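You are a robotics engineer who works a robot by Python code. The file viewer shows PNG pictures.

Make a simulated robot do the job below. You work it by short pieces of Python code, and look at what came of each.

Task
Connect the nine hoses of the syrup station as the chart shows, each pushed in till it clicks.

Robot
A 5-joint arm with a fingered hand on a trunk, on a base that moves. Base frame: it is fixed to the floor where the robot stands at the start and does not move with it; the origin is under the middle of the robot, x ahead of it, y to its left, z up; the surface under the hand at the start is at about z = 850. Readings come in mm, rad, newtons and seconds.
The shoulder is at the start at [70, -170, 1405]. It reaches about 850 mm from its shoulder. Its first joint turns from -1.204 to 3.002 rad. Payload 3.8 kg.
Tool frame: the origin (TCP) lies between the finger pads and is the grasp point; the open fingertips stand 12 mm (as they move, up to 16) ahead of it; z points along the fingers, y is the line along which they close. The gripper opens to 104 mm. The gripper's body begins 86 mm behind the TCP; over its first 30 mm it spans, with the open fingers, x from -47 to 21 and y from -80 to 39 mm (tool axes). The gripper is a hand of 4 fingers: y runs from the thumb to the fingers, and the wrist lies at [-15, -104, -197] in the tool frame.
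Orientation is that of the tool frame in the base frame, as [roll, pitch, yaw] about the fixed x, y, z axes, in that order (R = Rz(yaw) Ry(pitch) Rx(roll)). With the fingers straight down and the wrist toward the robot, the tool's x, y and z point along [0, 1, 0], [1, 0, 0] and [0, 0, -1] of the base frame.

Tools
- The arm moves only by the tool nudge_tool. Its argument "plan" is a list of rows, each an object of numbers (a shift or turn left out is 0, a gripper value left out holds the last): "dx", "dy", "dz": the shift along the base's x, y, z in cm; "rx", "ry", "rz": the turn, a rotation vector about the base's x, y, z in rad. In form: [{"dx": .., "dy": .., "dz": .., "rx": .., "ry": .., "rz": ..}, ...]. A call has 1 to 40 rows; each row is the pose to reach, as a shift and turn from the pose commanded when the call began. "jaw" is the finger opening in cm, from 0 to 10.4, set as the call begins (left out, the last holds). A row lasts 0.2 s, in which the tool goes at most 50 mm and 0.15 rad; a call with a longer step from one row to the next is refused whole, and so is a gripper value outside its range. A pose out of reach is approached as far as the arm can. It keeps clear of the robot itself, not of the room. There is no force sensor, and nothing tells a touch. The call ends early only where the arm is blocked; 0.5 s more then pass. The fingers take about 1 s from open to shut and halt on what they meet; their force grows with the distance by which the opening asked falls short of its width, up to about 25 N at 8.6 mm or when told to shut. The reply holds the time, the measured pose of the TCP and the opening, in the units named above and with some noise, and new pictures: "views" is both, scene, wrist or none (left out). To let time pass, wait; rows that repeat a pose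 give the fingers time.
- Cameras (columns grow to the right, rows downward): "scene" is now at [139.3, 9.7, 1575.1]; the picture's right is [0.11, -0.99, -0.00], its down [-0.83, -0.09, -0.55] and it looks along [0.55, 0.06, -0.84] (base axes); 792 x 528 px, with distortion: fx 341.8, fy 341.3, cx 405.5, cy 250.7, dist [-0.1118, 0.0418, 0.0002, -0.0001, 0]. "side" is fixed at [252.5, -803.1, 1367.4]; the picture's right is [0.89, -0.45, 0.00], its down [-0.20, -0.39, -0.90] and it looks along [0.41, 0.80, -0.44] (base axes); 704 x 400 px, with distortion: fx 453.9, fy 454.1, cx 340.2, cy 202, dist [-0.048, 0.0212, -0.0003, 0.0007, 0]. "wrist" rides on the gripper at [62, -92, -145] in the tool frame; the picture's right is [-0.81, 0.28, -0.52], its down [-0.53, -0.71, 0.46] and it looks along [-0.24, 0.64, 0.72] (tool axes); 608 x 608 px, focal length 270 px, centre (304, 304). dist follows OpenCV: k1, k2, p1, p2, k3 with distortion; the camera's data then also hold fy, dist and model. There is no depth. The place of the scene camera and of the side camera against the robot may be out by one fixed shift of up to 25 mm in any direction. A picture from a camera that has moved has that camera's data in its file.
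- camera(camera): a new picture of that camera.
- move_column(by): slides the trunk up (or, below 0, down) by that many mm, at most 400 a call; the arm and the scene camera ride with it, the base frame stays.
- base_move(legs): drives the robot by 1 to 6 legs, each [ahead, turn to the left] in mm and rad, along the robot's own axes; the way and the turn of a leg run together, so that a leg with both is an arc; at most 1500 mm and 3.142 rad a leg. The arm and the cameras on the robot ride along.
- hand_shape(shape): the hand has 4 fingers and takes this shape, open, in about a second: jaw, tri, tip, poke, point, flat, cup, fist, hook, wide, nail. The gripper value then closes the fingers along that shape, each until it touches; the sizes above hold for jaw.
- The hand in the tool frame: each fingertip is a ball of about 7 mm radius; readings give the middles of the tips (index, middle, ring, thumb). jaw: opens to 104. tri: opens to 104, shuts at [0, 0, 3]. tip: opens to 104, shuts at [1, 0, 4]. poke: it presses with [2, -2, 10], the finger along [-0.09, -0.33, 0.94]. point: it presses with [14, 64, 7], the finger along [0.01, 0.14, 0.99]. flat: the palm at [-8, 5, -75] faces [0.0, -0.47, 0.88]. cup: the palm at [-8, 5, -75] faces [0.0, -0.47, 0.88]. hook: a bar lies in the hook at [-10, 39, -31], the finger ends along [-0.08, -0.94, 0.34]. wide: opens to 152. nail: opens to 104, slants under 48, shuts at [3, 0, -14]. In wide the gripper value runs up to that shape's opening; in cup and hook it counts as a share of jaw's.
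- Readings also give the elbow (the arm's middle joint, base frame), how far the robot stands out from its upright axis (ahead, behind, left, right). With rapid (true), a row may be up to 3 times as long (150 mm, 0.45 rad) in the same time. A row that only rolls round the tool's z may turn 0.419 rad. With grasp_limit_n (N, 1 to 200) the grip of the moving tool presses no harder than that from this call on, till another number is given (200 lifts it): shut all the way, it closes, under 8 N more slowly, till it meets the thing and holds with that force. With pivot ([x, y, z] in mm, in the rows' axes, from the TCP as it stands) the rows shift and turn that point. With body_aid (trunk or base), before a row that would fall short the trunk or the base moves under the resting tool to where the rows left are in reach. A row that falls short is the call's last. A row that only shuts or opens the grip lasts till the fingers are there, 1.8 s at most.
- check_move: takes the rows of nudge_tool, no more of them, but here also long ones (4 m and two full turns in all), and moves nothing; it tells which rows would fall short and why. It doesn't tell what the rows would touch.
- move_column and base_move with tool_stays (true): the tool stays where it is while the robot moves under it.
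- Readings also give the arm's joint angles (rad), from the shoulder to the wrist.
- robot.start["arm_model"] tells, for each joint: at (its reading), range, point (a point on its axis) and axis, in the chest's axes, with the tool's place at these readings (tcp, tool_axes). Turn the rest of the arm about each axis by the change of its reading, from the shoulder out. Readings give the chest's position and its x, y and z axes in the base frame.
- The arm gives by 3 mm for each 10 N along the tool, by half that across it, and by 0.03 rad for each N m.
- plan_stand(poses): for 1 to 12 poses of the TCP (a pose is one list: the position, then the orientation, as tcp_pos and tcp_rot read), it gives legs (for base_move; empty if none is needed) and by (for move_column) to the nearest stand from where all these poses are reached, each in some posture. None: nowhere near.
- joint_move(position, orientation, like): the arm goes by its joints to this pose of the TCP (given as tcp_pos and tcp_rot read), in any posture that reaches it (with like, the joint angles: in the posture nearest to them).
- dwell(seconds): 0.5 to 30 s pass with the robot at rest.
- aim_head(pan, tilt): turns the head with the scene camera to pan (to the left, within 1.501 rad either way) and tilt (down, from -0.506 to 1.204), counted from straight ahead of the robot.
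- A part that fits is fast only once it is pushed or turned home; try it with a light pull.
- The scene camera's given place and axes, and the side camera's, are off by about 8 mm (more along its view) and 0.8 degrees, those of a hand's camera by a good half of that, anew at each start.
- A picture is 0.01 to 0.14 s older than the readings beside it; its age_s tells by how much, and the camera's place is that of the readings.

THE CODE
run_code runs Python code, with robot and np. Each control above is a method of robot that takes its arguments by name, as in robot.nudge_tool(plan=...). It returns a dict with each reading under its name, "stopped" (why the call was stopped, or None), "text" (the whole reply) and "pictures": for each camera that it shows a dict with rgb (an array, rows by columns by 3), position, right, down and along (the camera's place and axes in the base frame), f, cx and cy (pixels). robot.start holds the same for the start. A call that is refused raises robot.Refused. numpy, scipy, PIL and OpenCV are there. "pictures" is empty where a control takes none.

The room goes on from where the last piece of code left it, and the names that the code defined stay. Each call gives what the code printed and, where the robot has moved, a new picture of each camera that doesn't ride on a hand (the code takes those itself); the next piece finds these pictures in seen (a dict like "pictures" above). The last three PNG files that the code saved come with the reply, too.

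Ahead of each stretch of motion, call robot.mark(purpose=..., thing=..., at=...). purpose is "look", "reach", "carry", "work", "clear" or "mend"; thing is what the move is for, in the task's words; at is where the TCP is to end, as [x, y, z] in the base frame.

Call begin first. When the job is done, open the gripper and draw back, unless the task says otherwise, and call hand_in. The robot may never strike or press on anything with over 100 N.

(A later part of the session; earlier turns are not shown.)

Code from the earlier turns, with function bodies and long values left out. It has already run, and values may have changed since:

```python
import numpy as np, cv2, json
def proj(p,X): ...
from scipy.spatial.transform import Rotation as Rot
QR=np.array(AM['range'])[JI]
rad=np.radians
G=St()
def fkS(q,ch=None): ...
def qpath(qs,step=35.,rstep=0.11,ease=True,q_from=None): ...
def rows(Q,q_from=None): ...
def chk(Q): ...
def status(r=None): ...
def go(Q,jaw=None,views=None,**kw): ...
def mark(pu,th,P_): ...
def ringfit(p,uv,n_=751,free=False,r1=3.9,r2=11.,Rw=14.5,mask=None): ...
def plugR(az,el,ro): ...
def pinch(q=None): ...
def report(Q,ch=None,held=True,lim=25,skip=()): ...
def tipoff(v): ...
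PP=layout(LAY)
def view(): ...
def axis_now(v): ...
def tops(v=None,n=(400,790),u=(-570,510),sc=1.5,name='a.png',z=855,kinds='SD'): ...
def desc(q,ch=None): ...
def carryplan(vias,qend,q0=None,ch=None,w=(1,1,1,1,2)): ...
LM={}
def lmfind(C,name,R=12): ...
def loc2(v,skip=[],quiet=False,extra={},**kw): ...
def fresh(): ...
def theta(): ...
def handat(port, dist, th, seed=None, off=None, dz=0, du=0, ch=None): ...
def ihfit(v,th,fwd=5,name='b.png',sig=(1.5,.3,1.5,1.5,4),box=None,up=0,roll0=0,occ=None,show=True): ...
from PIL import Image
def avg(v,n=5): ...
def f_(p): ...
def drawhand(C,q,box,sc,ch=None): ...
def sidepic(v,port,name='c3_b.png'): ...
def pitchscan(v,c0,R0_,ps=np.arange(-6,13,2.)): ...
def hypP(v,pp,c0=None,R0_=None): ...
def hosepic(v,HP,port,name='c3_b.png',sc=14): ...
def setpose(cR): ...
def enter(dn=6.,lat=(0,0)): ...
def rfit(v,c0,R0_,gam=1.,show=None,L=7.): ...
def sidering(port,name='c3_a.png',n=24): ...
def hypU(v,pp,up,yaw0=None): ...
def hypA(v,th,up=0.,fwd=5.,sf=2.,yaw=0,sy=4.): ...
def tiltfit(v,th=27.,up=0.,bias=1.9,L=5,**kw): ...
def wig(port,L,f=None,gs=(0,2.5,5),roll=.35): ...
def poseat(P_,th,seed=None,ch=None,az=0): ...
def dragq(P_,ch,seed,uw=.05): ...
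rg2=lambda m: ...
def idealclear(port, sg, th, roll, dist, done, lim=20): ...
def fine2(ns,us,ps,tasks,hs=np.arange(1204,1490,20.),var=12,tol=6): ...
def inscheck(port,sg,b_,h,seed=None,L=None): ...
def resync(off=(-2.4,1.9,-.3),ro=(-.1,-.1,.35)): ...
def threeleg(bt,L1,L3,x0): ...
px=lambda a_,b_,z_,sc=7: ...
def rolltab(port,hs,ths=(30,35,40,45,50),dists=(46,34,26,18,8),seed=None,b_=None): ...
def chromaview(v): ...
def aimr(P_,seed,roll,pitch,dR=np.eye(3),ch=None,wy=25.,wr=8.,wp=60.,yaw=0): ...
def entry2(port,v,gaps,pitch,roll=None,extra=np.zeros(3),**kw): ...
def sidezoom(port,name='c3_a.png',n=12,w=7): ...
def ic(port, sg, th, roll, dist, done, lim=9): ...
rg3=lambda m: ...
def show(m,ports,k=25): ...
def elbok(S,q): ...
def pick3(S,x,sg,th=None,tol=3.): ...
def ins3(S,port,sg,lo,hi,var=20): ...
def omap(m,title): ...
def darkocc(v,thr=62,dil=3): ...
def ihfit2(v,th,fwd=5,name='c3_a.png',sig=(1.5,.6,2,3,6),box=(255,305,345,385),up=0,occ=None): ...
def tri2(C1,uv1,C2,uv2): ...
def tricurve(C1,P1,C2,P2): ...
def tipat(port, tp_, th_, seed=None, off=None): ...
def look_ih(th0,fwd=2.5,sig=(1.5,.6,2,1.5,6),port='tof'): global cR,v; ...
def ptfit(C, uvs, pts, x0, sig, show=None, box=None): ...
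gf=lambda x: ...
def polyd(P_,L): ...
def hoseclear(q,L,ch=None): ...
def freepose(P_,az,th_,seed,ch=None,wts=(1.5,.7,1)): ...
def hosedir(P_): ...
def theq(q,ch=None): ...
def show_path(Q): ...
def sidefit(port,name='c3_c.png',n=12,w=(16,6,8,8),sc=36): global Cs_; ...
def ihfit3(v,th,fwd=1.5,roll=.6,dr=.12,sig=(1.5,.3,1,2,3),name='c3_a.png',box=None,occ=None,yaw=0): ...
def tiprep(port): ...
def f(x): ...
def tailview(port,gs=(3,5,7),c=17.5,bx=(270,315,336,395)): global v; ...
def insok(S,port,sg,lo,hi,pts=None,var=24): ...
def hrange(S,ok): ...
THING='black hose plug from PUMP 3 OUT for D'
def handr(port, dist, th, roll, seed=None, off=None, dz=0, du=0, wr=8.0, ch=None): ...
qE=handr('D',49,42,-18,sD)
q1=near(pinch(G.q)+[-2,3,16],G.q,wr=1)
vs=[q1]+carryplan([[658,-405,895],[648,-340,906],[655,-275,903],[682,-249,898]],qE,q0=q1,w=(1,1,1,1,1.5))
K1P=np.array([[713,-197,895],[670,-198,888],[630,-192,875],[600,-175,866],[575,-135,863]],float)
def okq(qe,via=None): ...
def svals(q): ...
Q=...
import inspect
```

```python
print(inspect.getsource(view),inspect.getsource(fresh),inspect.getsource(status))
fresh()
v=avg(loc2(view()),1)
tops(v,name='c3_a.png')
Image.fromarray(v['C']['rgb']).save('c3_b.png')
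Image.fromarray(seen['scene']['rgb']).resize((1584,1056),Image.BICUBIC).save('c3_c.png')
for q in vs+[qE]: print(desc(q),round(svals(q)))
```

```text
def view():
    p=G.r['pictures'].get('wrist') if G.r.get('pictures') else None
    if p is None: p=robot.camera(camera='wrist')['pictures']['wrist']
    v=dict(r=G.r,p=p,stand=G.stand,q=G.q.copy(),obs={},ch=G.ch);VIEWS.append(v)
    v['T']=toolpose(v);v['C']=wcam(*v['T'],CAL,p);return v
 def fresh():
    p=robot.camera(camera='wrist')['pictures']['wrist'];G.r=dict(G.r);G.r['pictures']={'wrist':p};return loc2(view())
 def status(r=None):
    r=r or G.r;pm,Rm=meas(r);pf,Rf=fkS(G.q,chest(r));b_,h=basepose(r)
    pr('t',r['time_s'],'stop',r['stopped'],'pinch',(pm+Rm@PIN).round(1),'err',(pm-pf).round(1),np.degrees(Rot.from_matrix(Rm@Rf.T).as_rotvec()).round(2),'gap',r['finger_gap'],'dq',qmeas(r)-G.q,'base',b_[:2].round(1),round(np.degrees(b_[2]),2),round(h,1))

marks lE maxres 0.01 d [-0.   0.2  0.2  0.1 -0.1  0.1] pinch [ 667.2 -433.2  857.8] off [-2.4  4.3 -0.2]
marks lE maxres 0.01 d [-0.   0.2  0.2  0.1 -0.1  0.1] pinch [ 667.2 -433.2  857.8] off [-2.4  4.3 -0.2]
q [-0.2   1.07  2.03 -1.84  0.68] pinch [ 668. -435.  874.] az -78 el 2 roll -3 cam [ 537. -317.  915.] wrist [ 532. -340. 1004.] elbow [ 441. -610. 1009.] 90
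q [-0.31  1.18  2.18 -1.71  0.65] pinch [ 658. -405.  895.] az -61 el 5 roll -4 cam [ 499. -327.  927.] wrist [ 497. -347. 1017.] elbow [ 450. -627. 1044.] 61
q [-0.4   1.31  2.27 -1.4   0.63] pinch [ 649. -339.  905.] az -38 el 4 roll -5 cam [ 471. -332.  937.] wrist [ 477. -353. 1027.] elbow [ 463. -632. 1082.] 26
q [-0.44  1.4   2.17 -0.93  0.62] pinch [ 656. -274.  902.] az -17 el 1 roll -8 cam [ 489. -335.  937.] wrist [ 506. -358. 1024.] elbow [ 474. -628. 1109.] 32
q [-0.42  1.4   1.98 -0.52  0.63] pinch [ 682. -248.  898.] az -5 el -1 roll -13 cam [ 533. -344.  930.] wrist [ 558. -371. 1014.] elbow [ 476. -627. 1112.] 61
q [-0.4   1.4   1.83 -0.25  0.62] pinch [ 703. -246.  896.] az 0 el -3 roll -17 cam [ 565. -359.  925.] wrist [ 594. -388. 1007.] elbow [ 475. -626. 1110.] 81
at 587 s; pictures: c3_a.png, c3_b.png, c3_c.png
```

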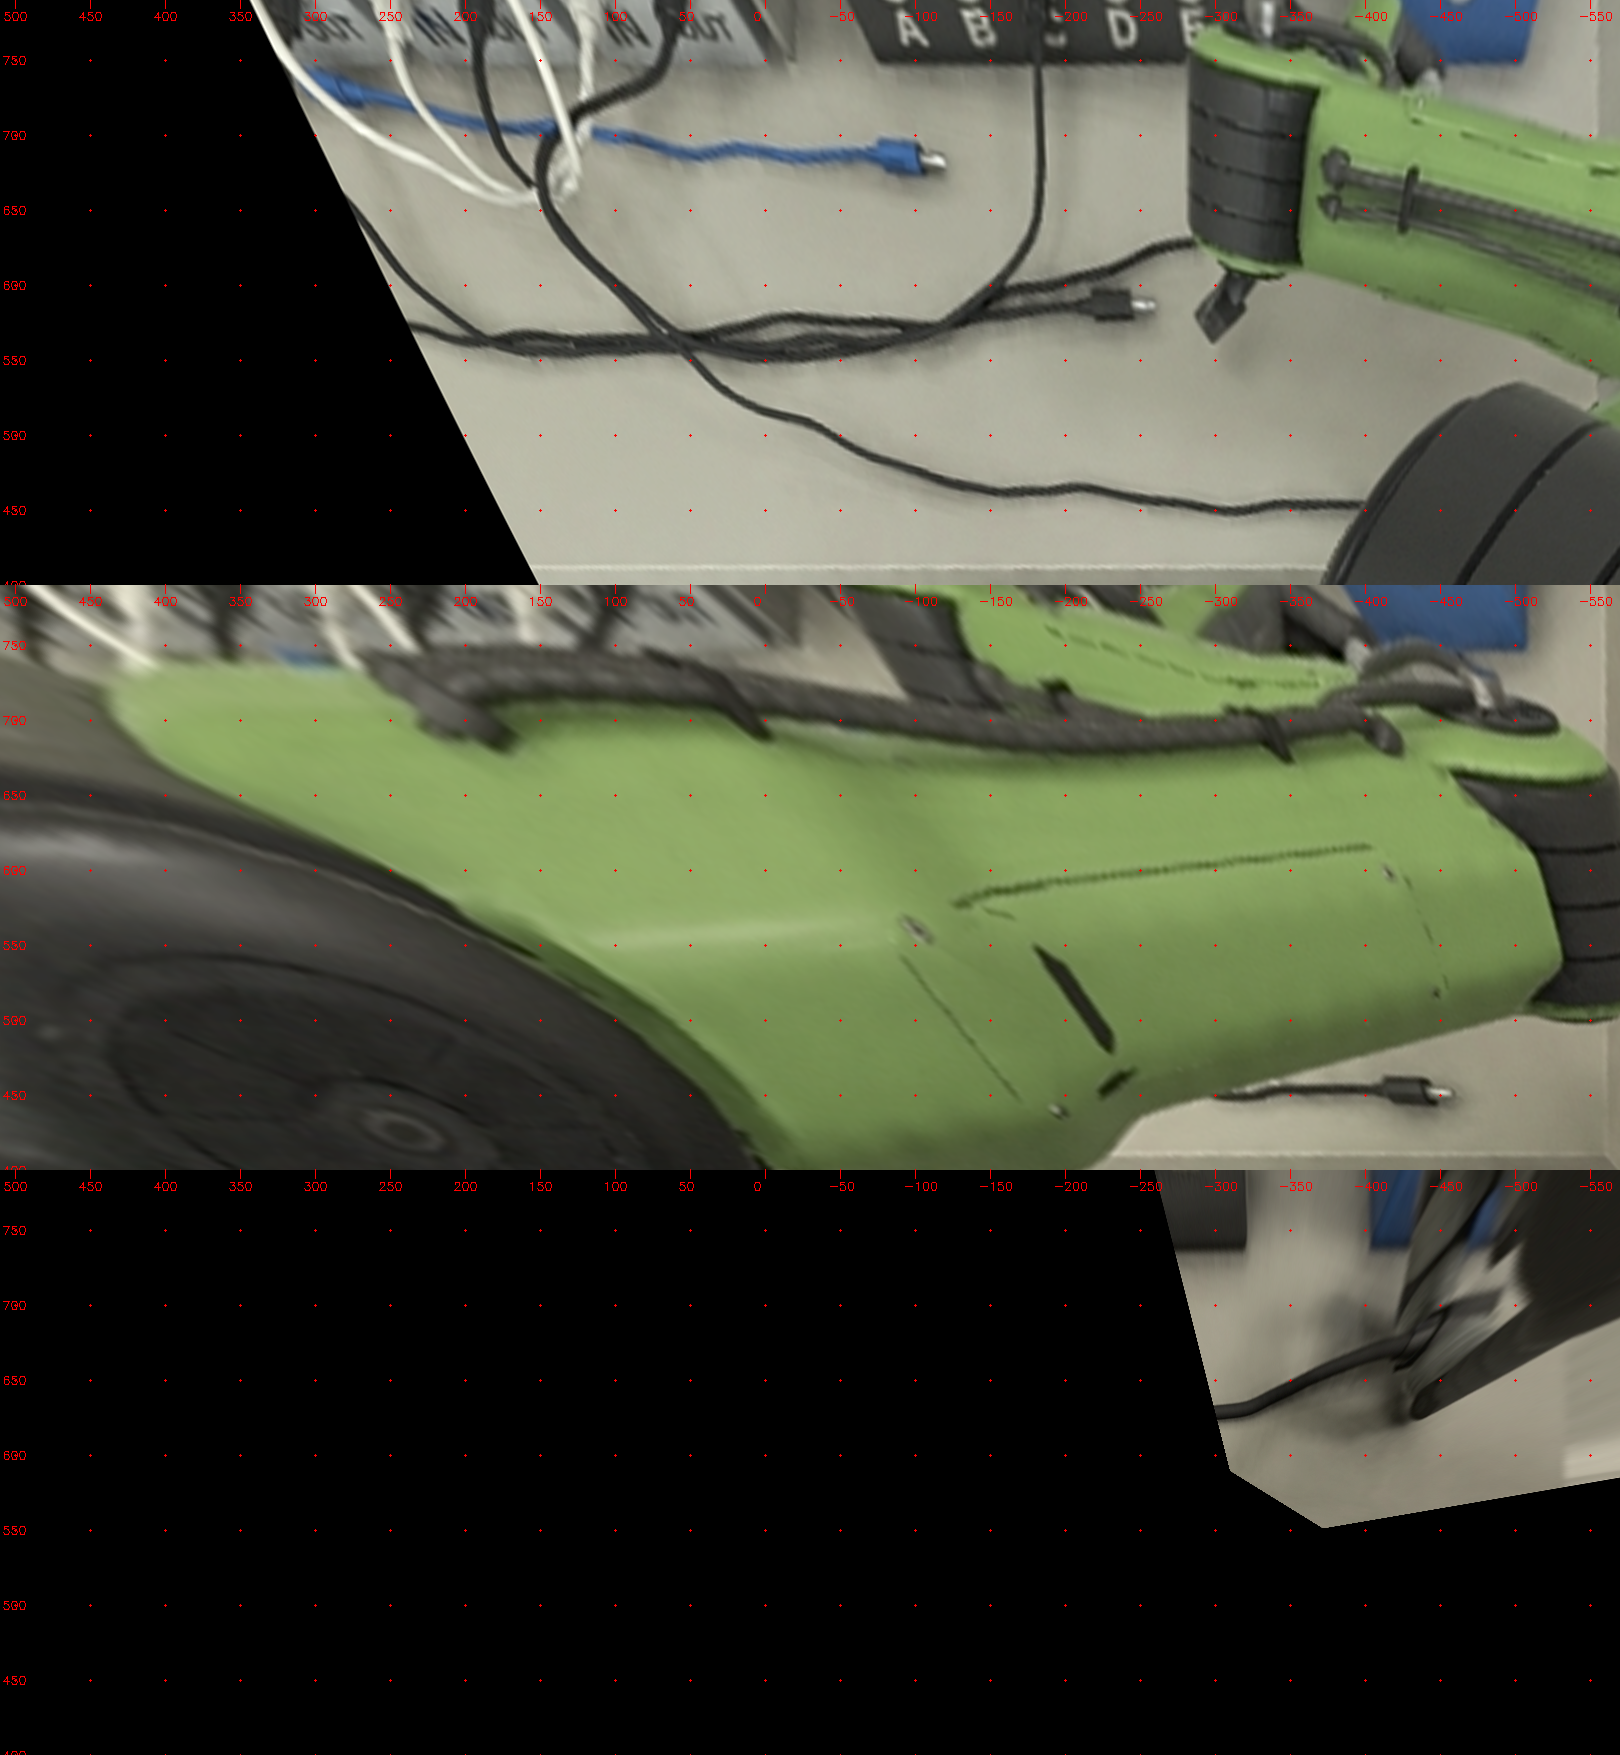

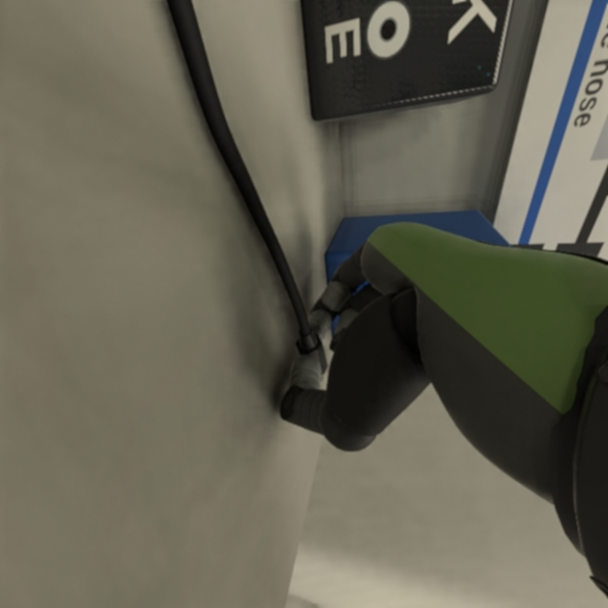

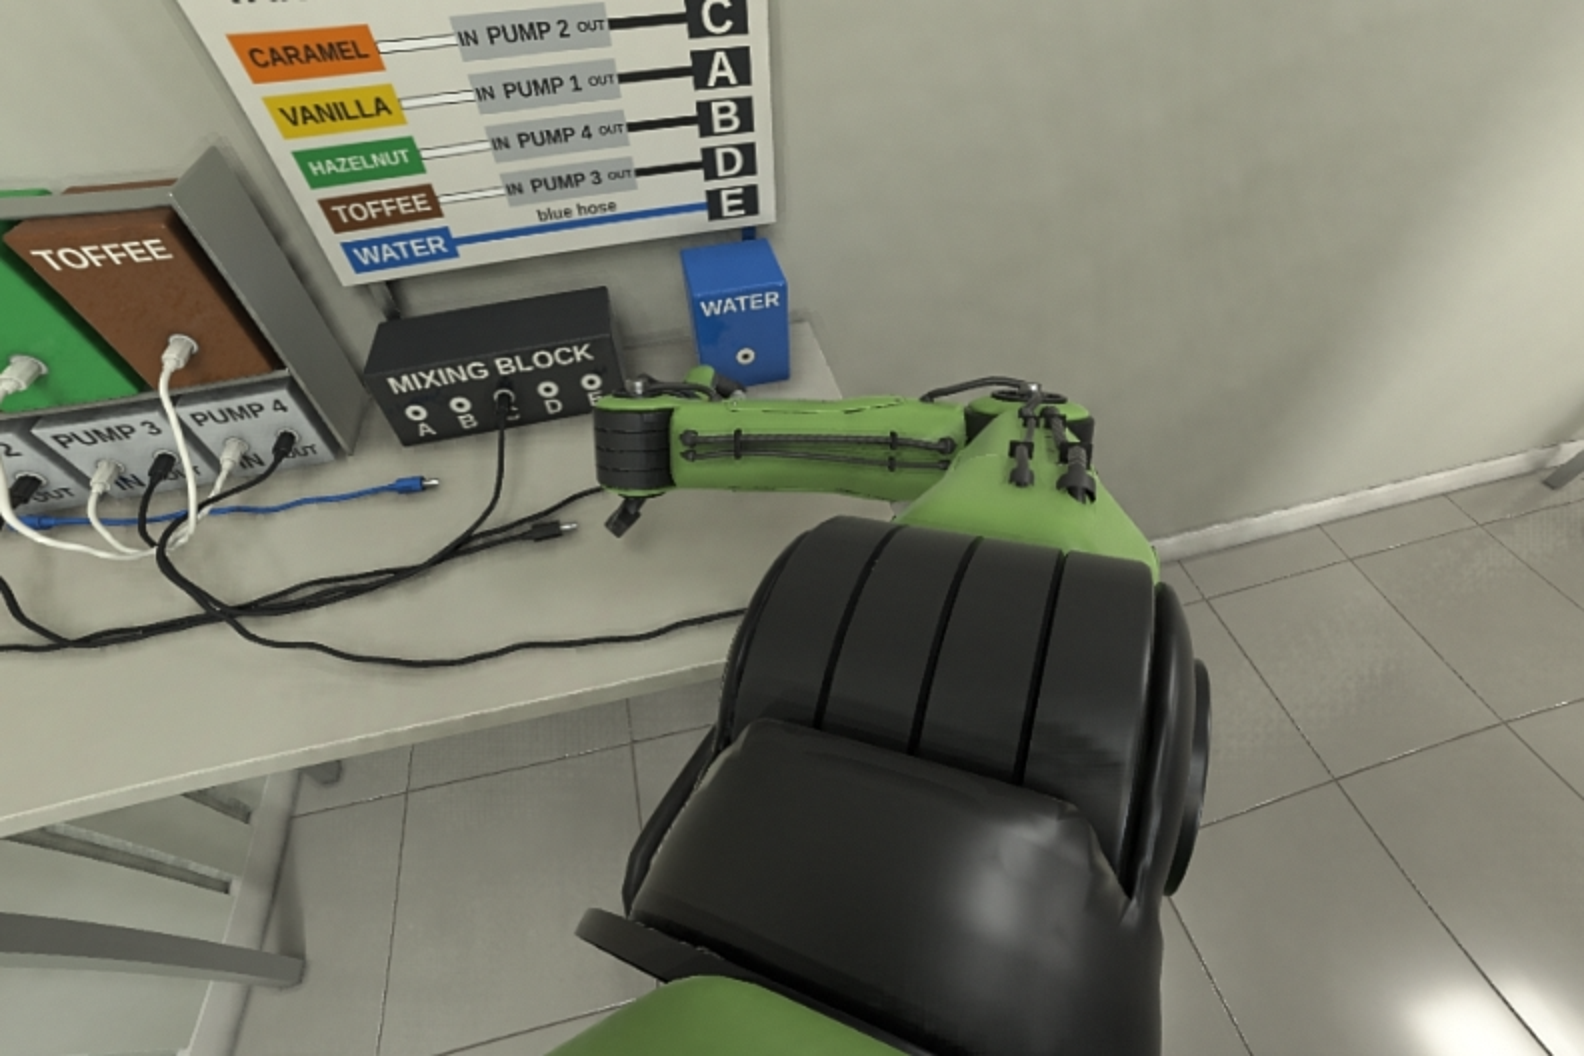

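```python
for t in np.linspace(0,1,7):
    q=q1+(qE-q1)*t;print(desc(q),round(svals(q)),hoseclear(q,K1P))
Q=qpath([q1,qE],step=30);report(Q);print(chk(Q))
for s in (.3,.5,.7):
    qm=(q1+qE)/2*(1-s)+vs[2]*s
    Q=qpath([q1,qm,qE],step=30);print(s,min(svals(q) for q in Q),chk(Q),max(pinch(q)[0] for q in Q[:-4]));report(Q)
```

```text
q [-0.2   1.07  2.03 -1.84  0.68] pinch [ 668. -435.  874.] az -78 el 2 roll -3 cam [ 537. -317.  915.] wrist [ 532. -340. 1004.] elbow [ 441. -610. 1009.] 90 (142, 'cam')
q [-0.23  1.12  2.   -1.57  0.67] pinch [ 701. -406.  875.] az -65 el 0 roll -7 cam [ 546. -322.  914.] wrist [ 542. -349. 1002.] elbow [ 447. -617. 1026.] 69 (138, 'imcp')
q [-0.27  1.18  1.96 -1.31  0.66] pinch [ 724. -373.  879.] az -52 el 0 roll -10 cam [ 553. -326.  914.] wrist [ 553. -358. 1001.] elbow [ 453. -622. 1042.] 50 (111, 'imcp')
q [-0.3   1.23  1.93 -1.04  0.65] pinch [ 735. -338.  883.] az -39 el 0 roll -12 cam [ 558. -332.  916.] wrist [ 563. -366. 1001.] elbow [ 458. -625. 1059.] 39 (87, 'ipip')
q [-0.33  1.29  1.9  -0.78  0.64] pinch [ 735. -303.  887.] az -26 el -1 roll -14 cam [ 561. -340.  918.] wrist [ 574. -374. 1002.] elbow [ 464. -627. 1076.] 43 (54, 'ipip')
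q [-0.37  1.34  1.87 -0.51  0.63] pinch [ 724. -272.  892.] az -13 el -2 roll -15 cam [ 563. -348.  921.] wrist [ 584. -382. 1004.] elbow [ 470. -628. 1093.] 59 (31, 'ipip')
q [-0.4   1.4   1.83 -0.25  0.62] pinch [ 703. -246.  896.] az 0 el -3 roll -17 cam [ 565. -359.  925.] wrist [ 594. -388. 1007.] elbow [ 475. -626. 1110.] 81 (17, 'idip')
clear block/idip:-22@9 block/ntip:-22@12 block/imid:-18@9 block/itip:-18@9 block/plug:-14@10 block/mdip:-11@9 block/ipip:-10@9 block/mpip:-10@11 water/ntip:-7@5 water/rpip:-4@4 block/rdip:-4@11 block/ttip:-3@10 | margin 0.17
every row is in reach
0.3 32.620455436681446 every row is in reach 710.6668425961043
clear table/ttip:10@0 table/tip2:10@0 block/rpip:10@7 table/itip:11@0 table/plug:11@0 block/ntip:11@13 block/mpip:13@6 block/ipip:14@5 block/imid:15@6 C/idip:15@15 table/idip:16@0 water/rpip:16@3 | margin 0.18
0.5 29.232247281012047 every row is in reach 693.9843186673767
clear table/tip2:9@0 table/ttip:10@0 table/itip:11@0 table/plug:11@0 block/ntip:11@16 table/idip:15@0 C/idip:15@15 table/ntip:18@0 C/imid:18@16 table/imid:22@0 | margin 0.18
0.7 25.642051516535087 would fall short: row 13 (row 13: the arm can't take that pose from this posture; short by 9.0 mm and 0.052 rad; no clear posture reaches the last pose from here; it does with the tool turned by [0.105, 0.175, 0.175] rad about the base axes; with body_aid the robot looks for a place from which the rows are in reach) 679.1859450609878
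clear table/tip2:10@0 table/itip:11@0 table/ttip:11@0 table/plug:11@0 block/ntip:11@16 C/idip:14@15 table/idip:16@0 C/imid:18@16 table/ntip:19@0 table/imid:23@0 C/itip:23@14 | margin 0.18
at 587 s; pictures: scene, side
```

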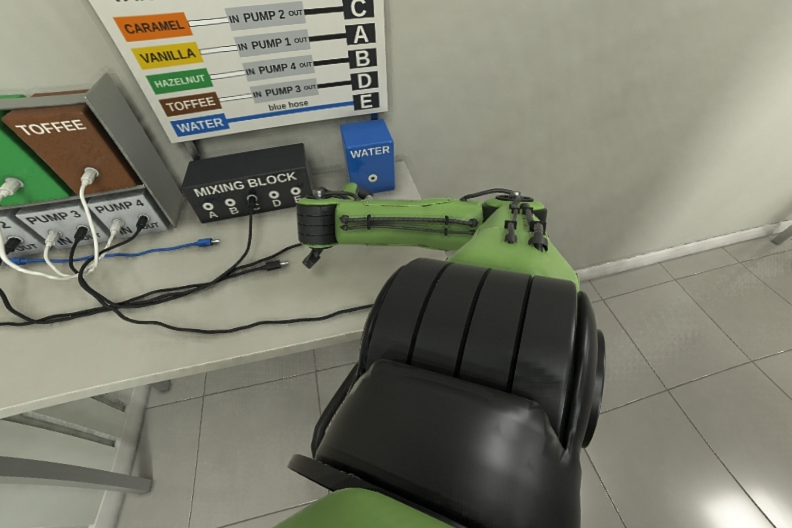

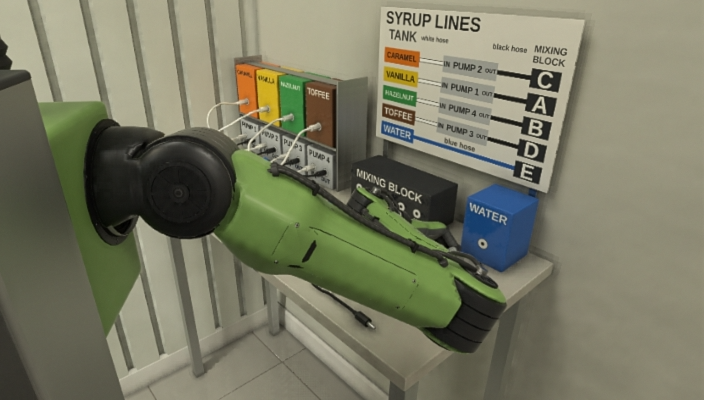

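```python
qm=(q1+qE)/2*.5+vs[2]*.5
Q=qpath([q1,qm,qE],step=24,rstep=.09);print(len(Q),chk(Q));report(Q)
mark('carry',THING,fkS(qE)[0])
r=go(Q,grasp_limit_n=13,views='wrist')
v=avg(loc2(view()),3)
x=ihfit(v,40,fwd=6.5,sig=(1.5,.3,1.2,2,5),name='c3_a.png');tiprep('D');Image.fromarray(v['C']['rgb']).resize((1216,1216),Image.BICUBIC).save('c3_b.png')
```

```text
20 every row is in reach
clear table/ttip:8@0 table/tip2:8@0 table/itip:9@0 table/plug:9@0 block/ntip:11@19 table/idip:14@0 C/idip:15@18 table/ntip:17@0 C/imid:18@19 table/imid:20@0 | margin 0.18
t 591.2 stop None pinch [ 698.3 -244.9  894.1] err [-4.3  1.2 -1.7] [-0.3   0.15 -0.1 ] gap 10.0 dq [-0.005  0.003  0.013 -0.015  0.001] base [  24.6 -389.3] 53.88 1175.3
marks  maxres 0.0 d [0. 0. 0. 0. 0. 0.] pinch [ 698.  -243.5  894.4] off [-4.6  2.7 -1.4]
ih fit [-0.2 -0.1  0.3  0.5 -2.3  0.4] 137
plug centre vs tips (fwd,left,up) [ 6.4 -0.   0.5] yaw 1.9 theta 42.2 tip dist 26.3
tip-port [-16.8  -1.5  -1.2] yaw,el [-1.  -0.7]
at 591 s; pictures: scene, side, c3_a.png, c3_b.png
```

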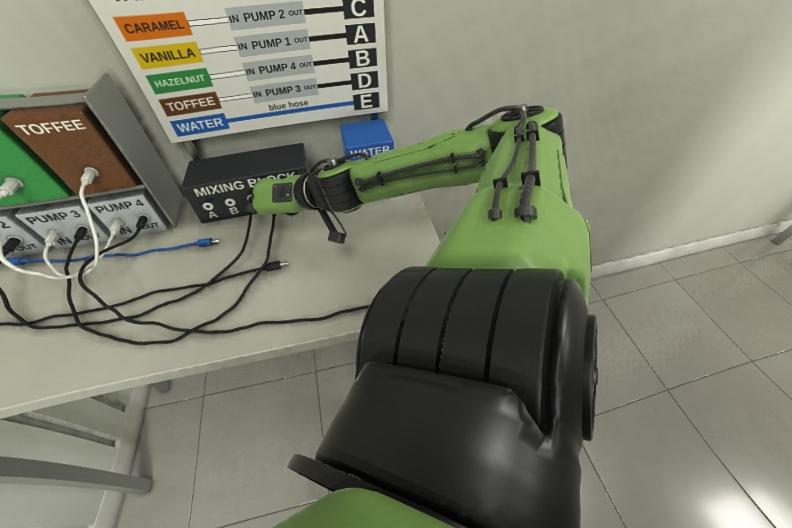

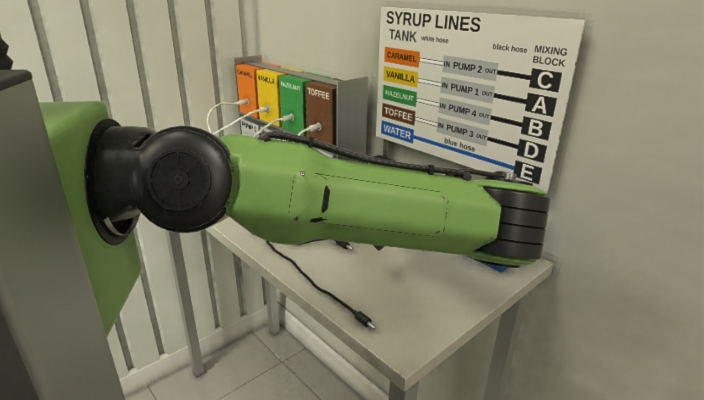

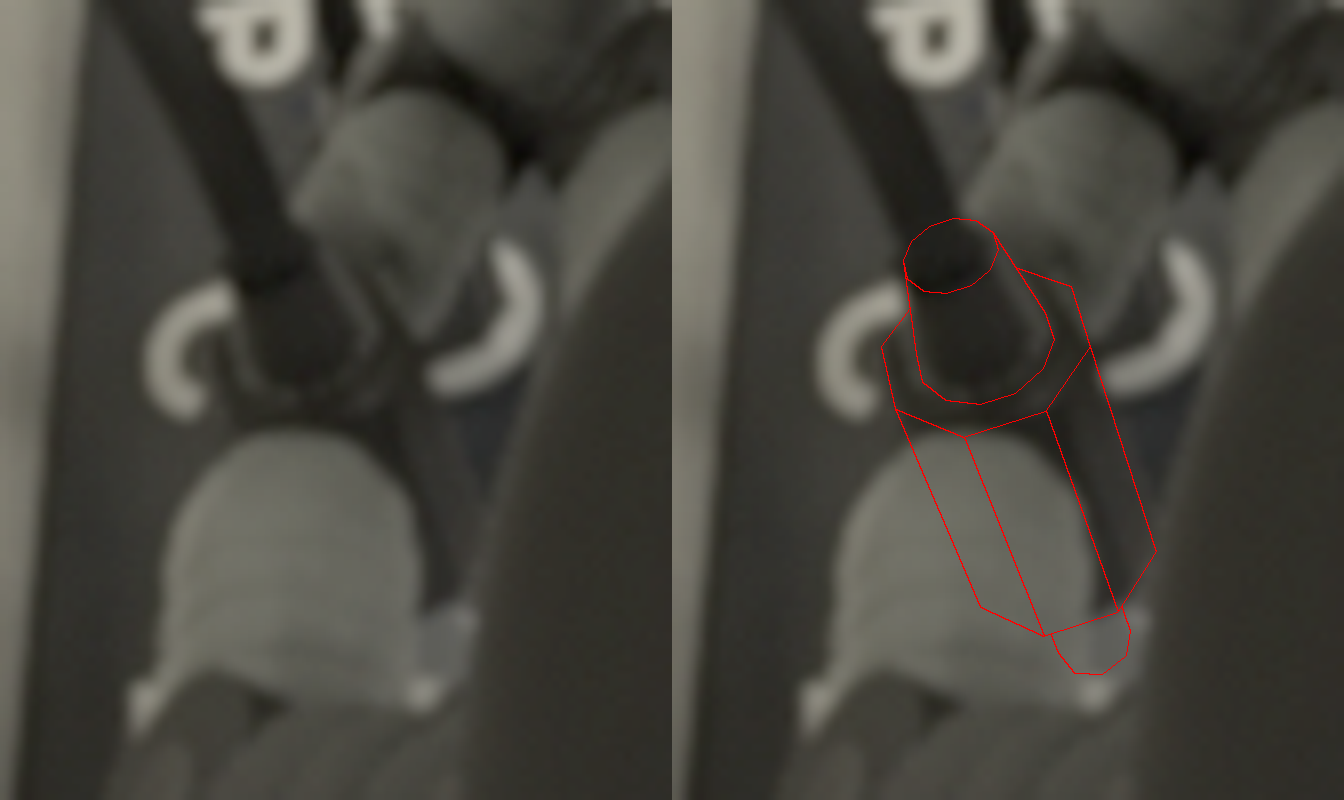

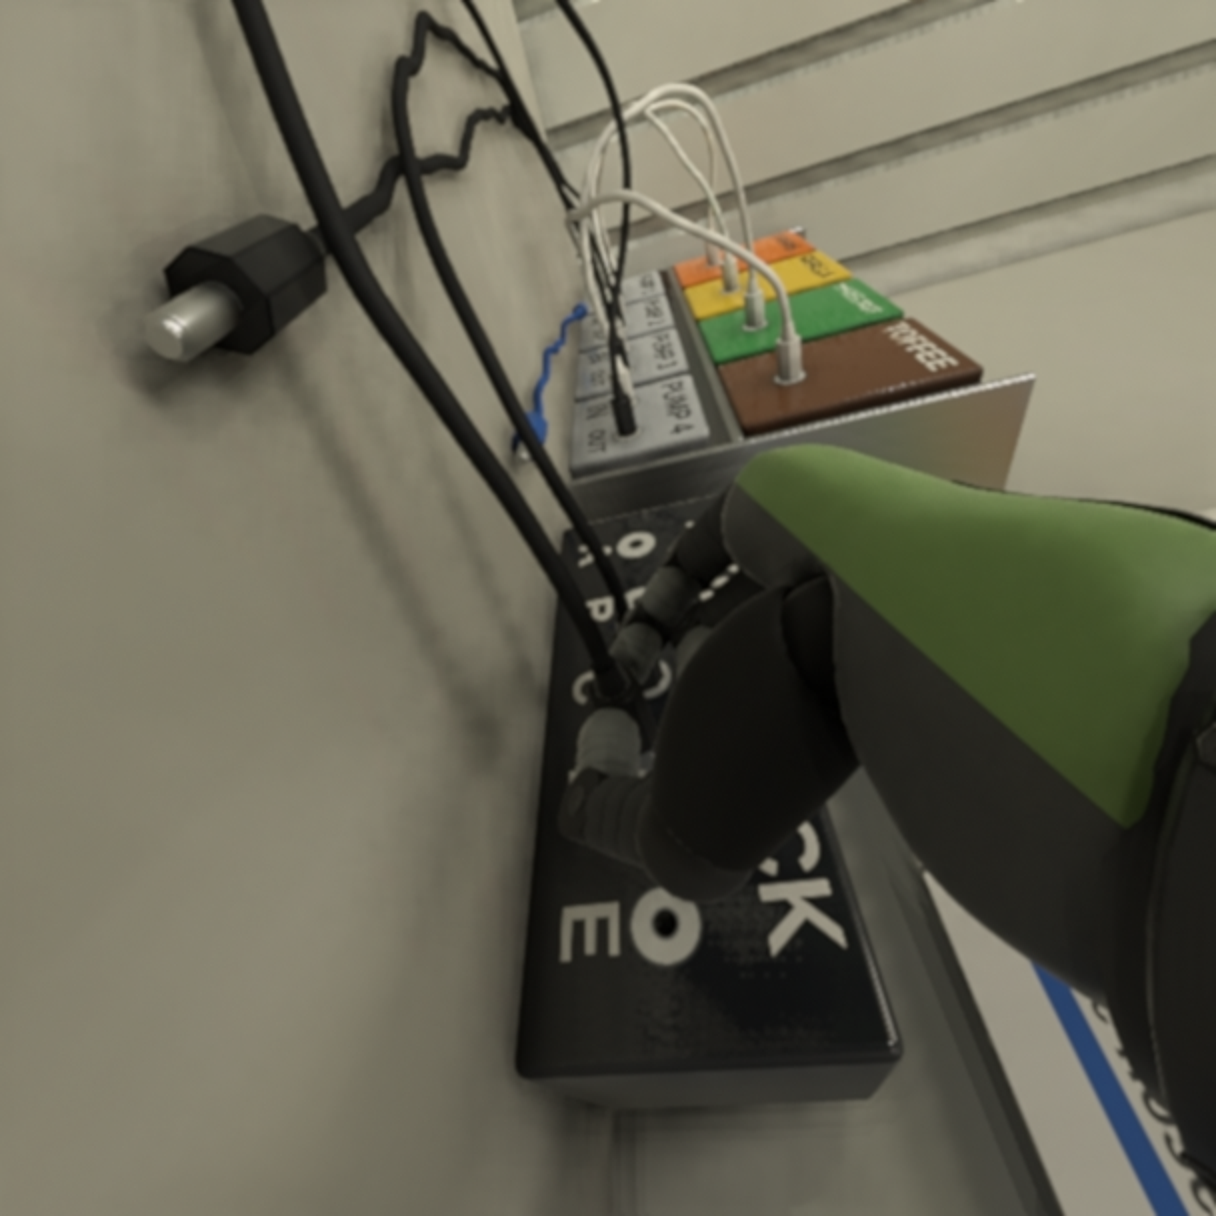

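```python
print(list(LM))
I=v['C']['rgb'].copy();sc=5;bx=(250,230,400,520)
im=cv2.resize(I[bx[1]:bx[3],bx[0]:bx[2]],None,fx=sc,fy=sc,interpolation=cv2.INTER_CUBIC);t=np.linspace(0,2*np.pi,50)
for k in 'ABCDE':
    for R_ in (3.8,10.8):
        for a_ in (proj(v['C'],PP[k]+np.c_[0*t,R_*np.cos(t),R_*np.sin(t)])-[bx[0],bx[1]]+.5)*sc: cv2.circle(im,tuple(a_.round().astype(int).tolist()),1,(0,255,0),-1)
for k in LM:
    a_=(proj(v['C'],[LM[k][0]])[0]-[bx[0],bx[1]]+.5)*sc
    if np.abs(a_).max()<3000: cv2.circle(im,tuple(a_.round().astype(int).tolist()),3,(255,0,0),-1)
Image.fromarray(im).save('c3_a.png')
```

```text
['p1a', 'p1b', 'p1m', 'p1i', 'p1o', 'p2a', 'p2b', 'p2m', 'p3a', 'p3b', 'p3m', 'p3i', 'p3o', 'p4a', 'p4b', 'p4m', 'p4i', 'p4o', 'p2i', 'm0', 'm1', 'm2', 'm3', 'lB', 'lC', 'lD', 'lE']
at 591 s; pictures: c3_a.png
```

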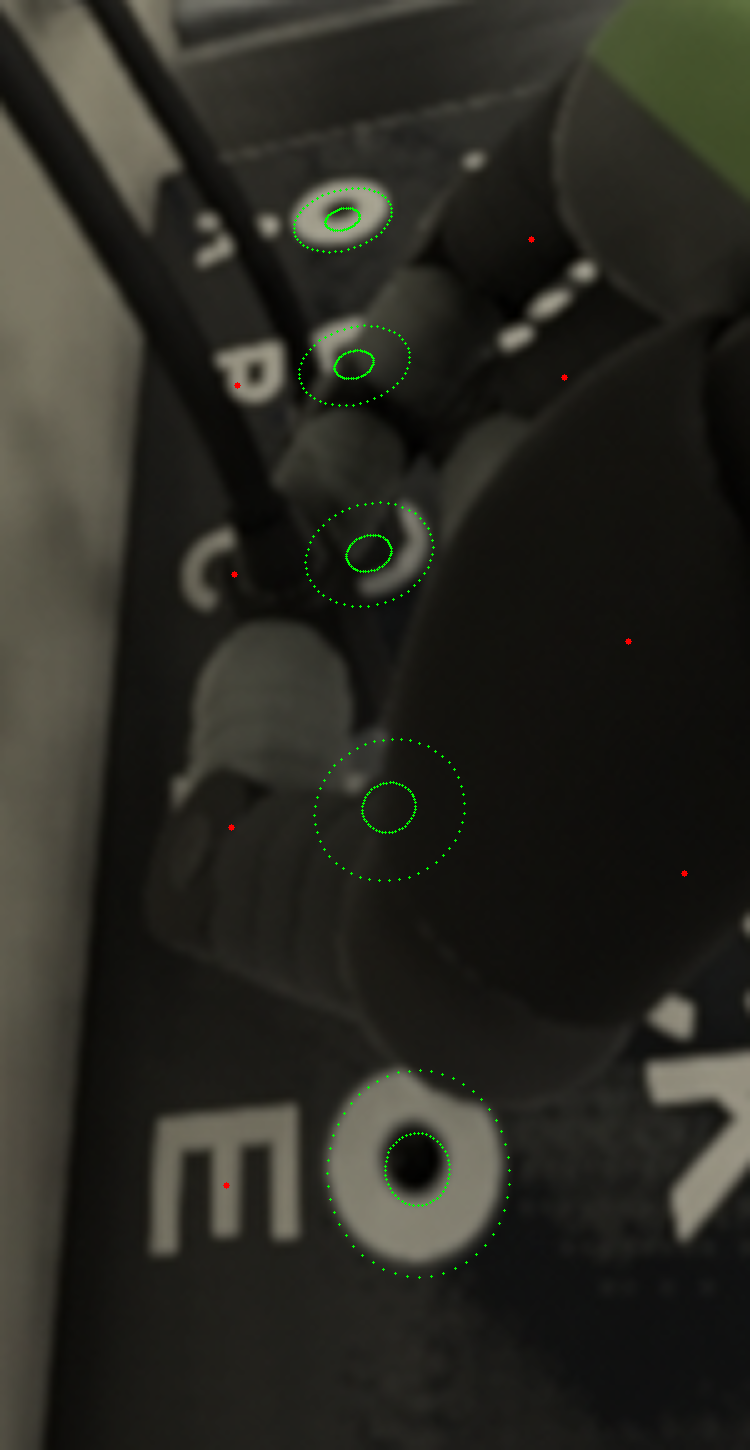

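```python
for k,kw in (('A',dict(Rw=13.5)),('A',dict(Rw=12)),('E',dict(Rw=8)),('E',dict(Rw=13.5))):
    try:
        uv,xx,e=ringfit(v['C'],proj(v['C'],PP[k])[0],PP[k][0],r1=3.75,r2=10.4,**kw);print(k,kw,uv,proj(v['C'],PP[k])[0],xx,e)
    except Exception as ex: print(k,ex)
print(lmfind(v['C'],'lE'),LM['lE'][:3])
```

```text
A {'Rw': 13.5} [317.59 271.75] [317.93 273.29] [-101.98  894.89    0.92] 5.320179417441334
A {'Rw': 12} [317.6  271.72] [317.93 273.29] [-101.93  894.91    0.94] 5.424023103814922
E {'Rw': 8} [332.28 461.16] [332.86 463.19] [-287.89  894.89    1.36] 3.457064380084648
E {'Rw': 13.5} [332.07 461.64] [332.86 463.19] [-288.13  894.75    1.31] 12.43260971026258
None (array([ 748.7 , -288.98,  872.  ]), 11, 10)
at 591 s; pictures: none, as the robot has not moved
```

```python
def rings(v,spec):
    ex={}
    for k,Rw in spec.items():
        try:
            uv,xx,e=ringfit(v['C'],proj(v['C'],PP[k])[0],PP[k][0],r1=3.75,r2=10.4,Rw=Rw)
            if e<9: ex[k]=uv
            else: print('rej',k,round(e,1))
        except Exception as e_: print(k,e_)
    loc2(v,extra=ex);v['C']['rgb']=v['p']['rgb'];return v
rings(v,dict(A=13,E=8));tiprep('D')
x=ihfit(v,42,fwd=6.5,sig=(1.5,.3,1.2,2,4),name='c3_a.png',roll0=.4);tiprep('D')
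x=ihfit3(v,42,fwd=6.3,roll=.4,dr=.15,sig=(1.5,.3,1.2,2,4),name='c3_b.png');tiprep('D')
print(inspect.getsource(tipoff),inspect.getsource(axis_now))
```

```text
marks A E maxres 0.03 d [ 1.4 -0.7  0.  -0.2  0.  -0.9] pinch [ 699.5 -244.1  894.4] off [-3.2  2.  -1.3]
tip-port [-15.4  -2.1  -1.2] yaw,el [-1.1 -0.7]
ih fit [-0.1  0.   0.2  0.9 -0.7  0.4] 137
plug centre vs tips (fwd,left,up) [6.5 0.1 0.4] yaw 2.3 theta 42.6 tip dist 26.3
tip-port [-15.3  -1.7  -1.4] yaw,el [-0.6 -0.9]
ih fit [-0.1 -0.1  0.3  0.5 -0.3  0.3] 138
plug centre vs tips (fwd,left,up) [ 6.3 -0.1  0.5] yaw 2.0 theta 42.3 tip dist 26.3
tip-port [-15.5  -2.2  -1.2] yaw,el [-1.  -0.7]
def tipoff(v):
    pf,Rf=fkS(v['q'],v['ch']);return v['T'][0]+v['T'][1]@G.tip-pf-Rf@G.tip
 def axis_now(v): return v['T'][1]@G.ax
at 591 s; pictures: c3_a.png, c3_b.png
```

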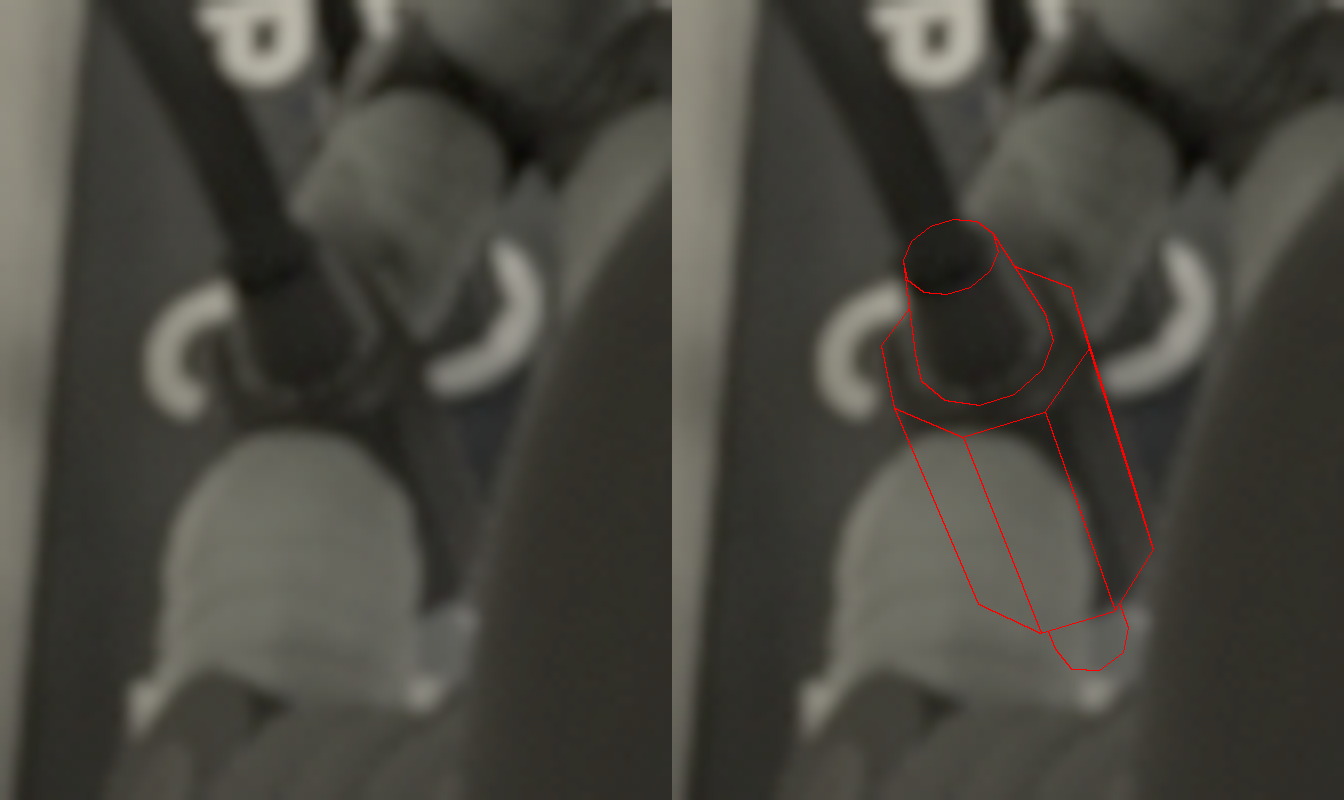

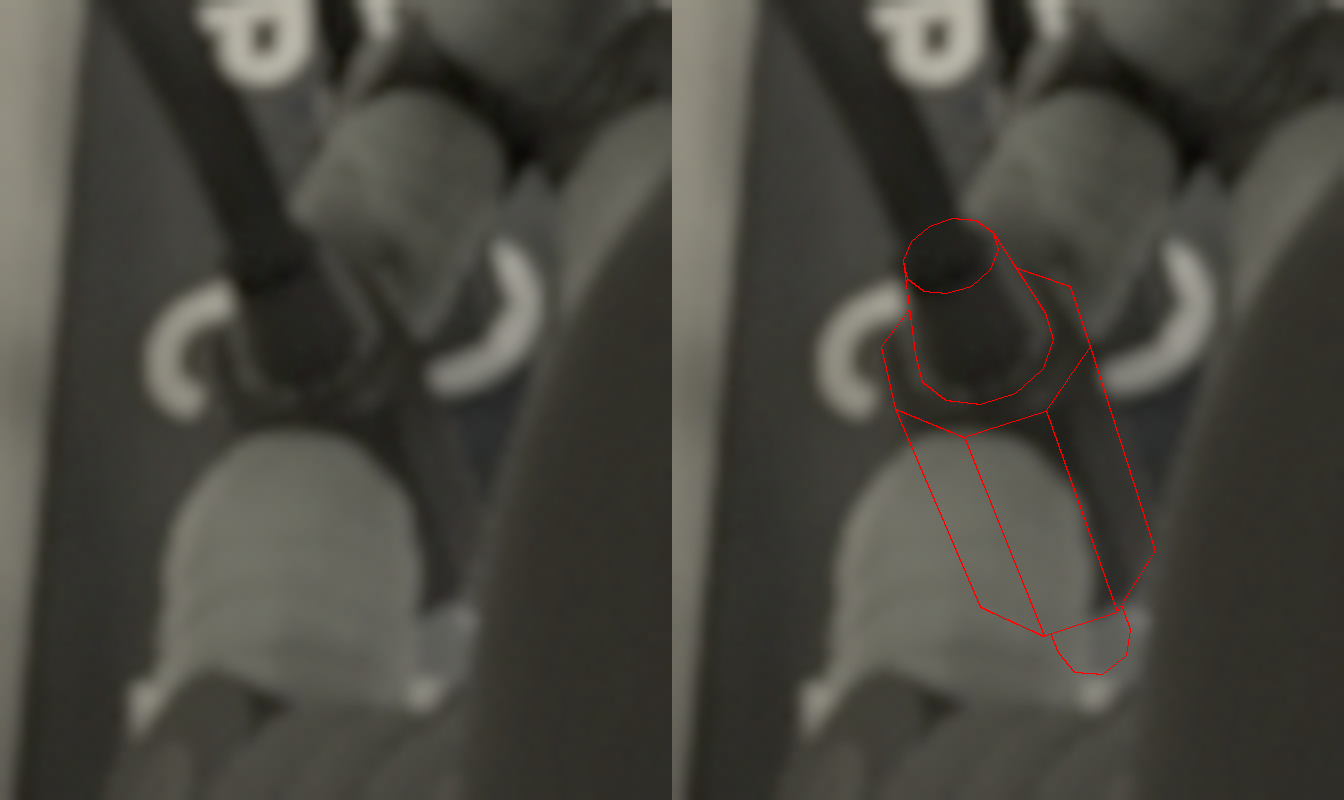

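```python
x=ihfit3(v,42.4,fwd=6.4,roll=.4,dr=.15,sig=(1.5,.3,1.2,2,4),name=None)
turn=G.Rp@plugR(rad(.15),0,0);setpose((G.c,turn));tiprep('D')
Q=entry2('D',v,[9,5.5,2.5,.5,-1.2,-3],0.5,roll=-17,wr=12);report(Q);print(chk(Q))
OFFp=v['off'].copy()
q=Q[-1]
for d_,t_ in ((28,43.5),(24,46),(19.5,49),(12,50.5),(6,51.5)):
    q=handr('D',d_,t_,-18,q);print(d_,t_,desc(q),G.yaw);report([q],skip=('D',))
    q2,ro,e=None,None,None
    q2=handat('D',d_,t_,q);print('   at',desc(q2))
```

```text
ih fit [-0.1 -0.1  0.3  0.7  0.   0.3] 137
plug centre vs tips (fwd,left,up) [ 6.4 -0.   0.5] yaw 2.1 theta 42.3 tip dist 26.3
tip-port [-15.4  -2.   -1.1] yaw,el [-0.8 -0.6]
9 [-0.37  1.36  1.8  -0.19  0.59] yaw,pitch [ 0.2 -0. ] roll -19.0
5.5 [-0.36  1.34  1.78 -0.18  0.57] yaw,pitch [0.2 0.6] roll -19.7
2.5 [-0.35  1.32  1.76 -0.16  0.56] yaw,pitch [0.2 0.6] roll -20.6
0.5 [-0.34  1.31  1.75 -0.14  0.56] yaw,pitch [0.2 0.6] roll -21.2
-1.2 [-0.33  1.3   1.74 -0.13  0.55] yaw,pitch [0.2 0.6] roll -21.7
-3 [-0.33  1.29  1.73 -0.12  0.55] yaw,pitch [0.1 0.6] roll -22.2
clear block/ntip:-7@5 block/rpip:12@5 block/rdip:13@5 C/idip:14@5 block/plug:14@5 C/imid:18@1 block/ttip:19@5 block/tip2:20@5 C/itip:21@3 block/itip:21@5 block/mpip:23@5 block/mdip:23@5 | margin 0.72
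every row is in reach
28 43.5 q [-0.31  1.28  1.73 -0.14  0.54] pinch [ 724. -245.  896.] az -1 el 0 roll -22 cam [ 585. -359.  911.] wrist [ 612. -396.  991.] elbow [ 464. -626. 1074.] [-0.1  0.1]
clear block/ntip:-11@0 block/rpip:8@0 block/rdip:11@0 block/plug:11@0 C/idip:13@0 block/ttip:17@0 block/itip:18@0 block/tip2:18@0 block/mdip:19@0 C/imid:19@0 block/mpip:20@0 block/idip:21@0 | margin 0.78
   at q [-0.31  1.28  1.73 -0.14  0.54] pinch [ 724. -245.  896.] az -1 el 0 roll -22 cam [ 585. -359.  911.] wrist [ 612. -396.  991.] elbow [ 464. -626. 1074.]
24 46 q [-0.29  1.25  1.73 -0.17  0.48] pinch [ 728. -245.  896.] az -1 el 3 roll -21 cam [ 587. -357.  907.] wrist [ 610. -393.  988.] elbow [ 462. -625. 1065.] [-0.1  0.1]
clear block/ntip:-15@0 block/rpip:6@0 block/plug:7@0 block/rdip:8@0 block/ttip:13@0 C/idip:13@0 block/itip:14@0 block/tip2:14@0 block/mdip:16@0 C/imid:16@0 block/mpip:17@0 block/idip:18@0 | margin 0.78
   at q [-0.29  1.25  1.73 -0.17  0.48] pinch [ 728. -245.  896.] az -1 el 3 roll -21 cam [ 587. -357.  907.] wrist [ 610. -394.  988.] elbow [ 462. -625. 1065.]
19.5 49 q [-0.27  1.22  1.74 -0.2   0.4 ] pinch [ 733. -245.  896.] az -2 el 6 roll -20 cam [ 590. -355.  902.] wrist [ 608. -390.  985.] elbow [ 459. -623. 1055.] [-0.  0.]
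clear block/ntip:-19@0 block/plug:2@0 block/rpip:4@0 block/rdip:6@0 block/ttip:8@0 block/itip:9@0 block/tip2:9@0 C/idip:12@0 block/idip:13@0 block/mdip:13@0 block/mpip:14@0 C/imid:14@0 | margin 0.78
   at q [-0.27  1.22  1.74 -0.2   0.4 ] pinch [ 733. -245.  896.] az -2 el 6 roll -20 cam [ 590. -355.  902.] wrist [ 608. -390.  985.] elbow [ 459. -623. 1055.]
12 50.5 q [-0.24  1.19  1.71 -0.19  0.35] pinch [ 740. -245.  896.] az -2 el 7 roll -20 cam [ 596. -354.  898.] wrist [ 613. -390.  981.] elbow [ 456. -620. 1045.] [-0.1  0. ]
clear block/ntip:-26@0 block/plug:-5@0 block/rpip:-2@0 block/rdip:-1@0 block/ttip:1@0 block/itip:2@0 block/tip2:2@0 block/idip:6@0 block/mdip:6@0 block/mpip:7@0 C/idip:12@0 C/imid:13@0 | margin 0.8
   at q [-0.24  1.19  1.71 -0.18  0.35] pinch [ 740. -245.  896.] az -2 el 7 roll -20 cam [ 596. -354.  898.] wrist [ 613. -390.  981.] elbow [ 456. -620. 1045.]
6 51.5 q [-0.22  1.16  1.69 -0.17  0.32] pinch [ 746. -245.  896.] az -3 el 8 roll -21 cam [ 602. -353.  894.] wrist [ 616. -390.  977.] elbow [ 454. -617. 1038.] [-0.1  0.1]
clear block/ntip:-32@0 block/plug:-11@0 block/rpip:-8@0 block/rdip:-6@0 block/ttip:-5@0 block/itip:-4@0 block/tip2:-4@0 block/idip:0@0 block/mpip:1@0 block/mdip:1@0 block/imid:10@0 C/idip:12@0 | margin 0.83
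   at q [-0.22  1.17  1.68 -0.17  0.32] pinch [ 746. -245.  896.] az -3 el 8 roll -21 cam [ 602. -353.  894.] wrist [ 617. -390.  977.] elbow [ 454. -617. 1038.]
at 591 s; pictures: scene, side
```

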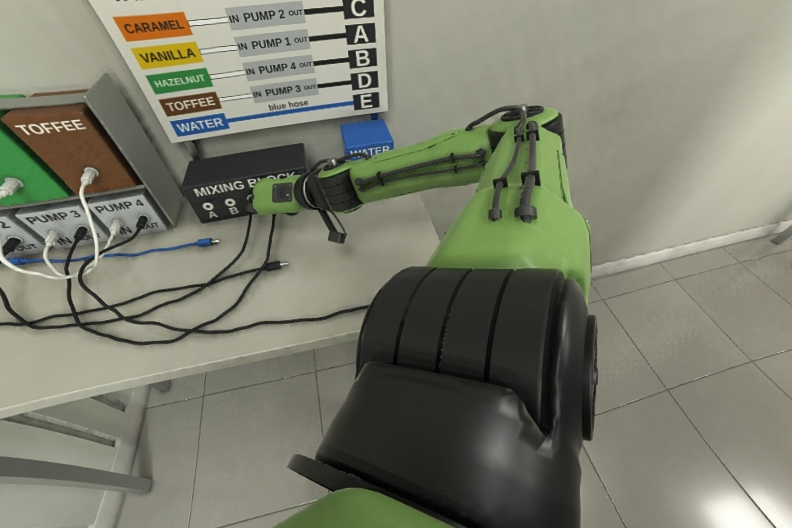

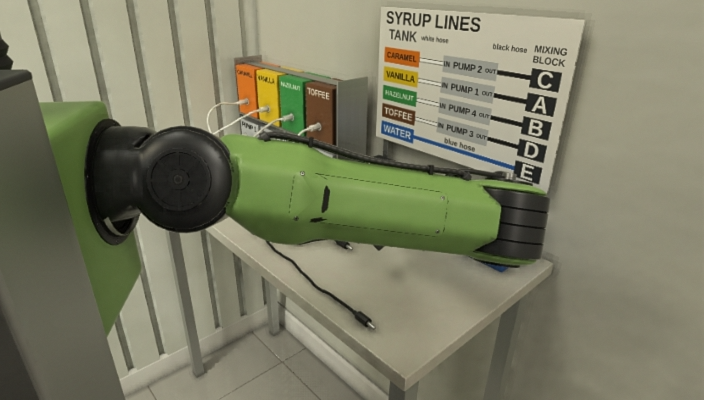

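```python
mark('work',THING,fkS(Q[-1])[0])
r=go(Q,views='wrist');v=avg(view(),3);rings(v,dict(A=13,E=8))
x=ihfit3(v,42.4,fwd=6.4,roll=.4,dr=.15,sig=(1.5,.3,1.2,2,4),name='c3_a.png');tiprep('D');Image.fromarray(v['C']['rgb']).resize((1216,1216),Image.BICUBIC).save('c3_b.png')
```

```text
t 592.8 stop None pinch [ 714.4 -243.4  895.5] err [-6.7  1.3 -0.7] [-0.48  0.18  0.1 ] gap 10.8 dq [-0.011  0.005  0.022 -0.021  0.004] base [  24.6 -389.3] 53.88 1175.3
rej A 11.9
rej E 17.3
marks  maxres 0.0 d [0. 0. 0. 0. 0. 0.] pinch [ 714.  -241.8  895.4] off [-7.1  2.9 -0.7]
ih fit [-3.3  0.1  0.4 -5.3  5.1  0.5] 115
plug centre vs tips (fwd,left,up) [ 3.5 -0.3  0.6] yaw -5.0 theta 36.9 tip dist 26.2
tip-port [-4.7 -2.1  2.5] yaw,el [-5.6  3.9]
at 593 s; pictures: scene, side, c3_a.png, c3_b.png
```

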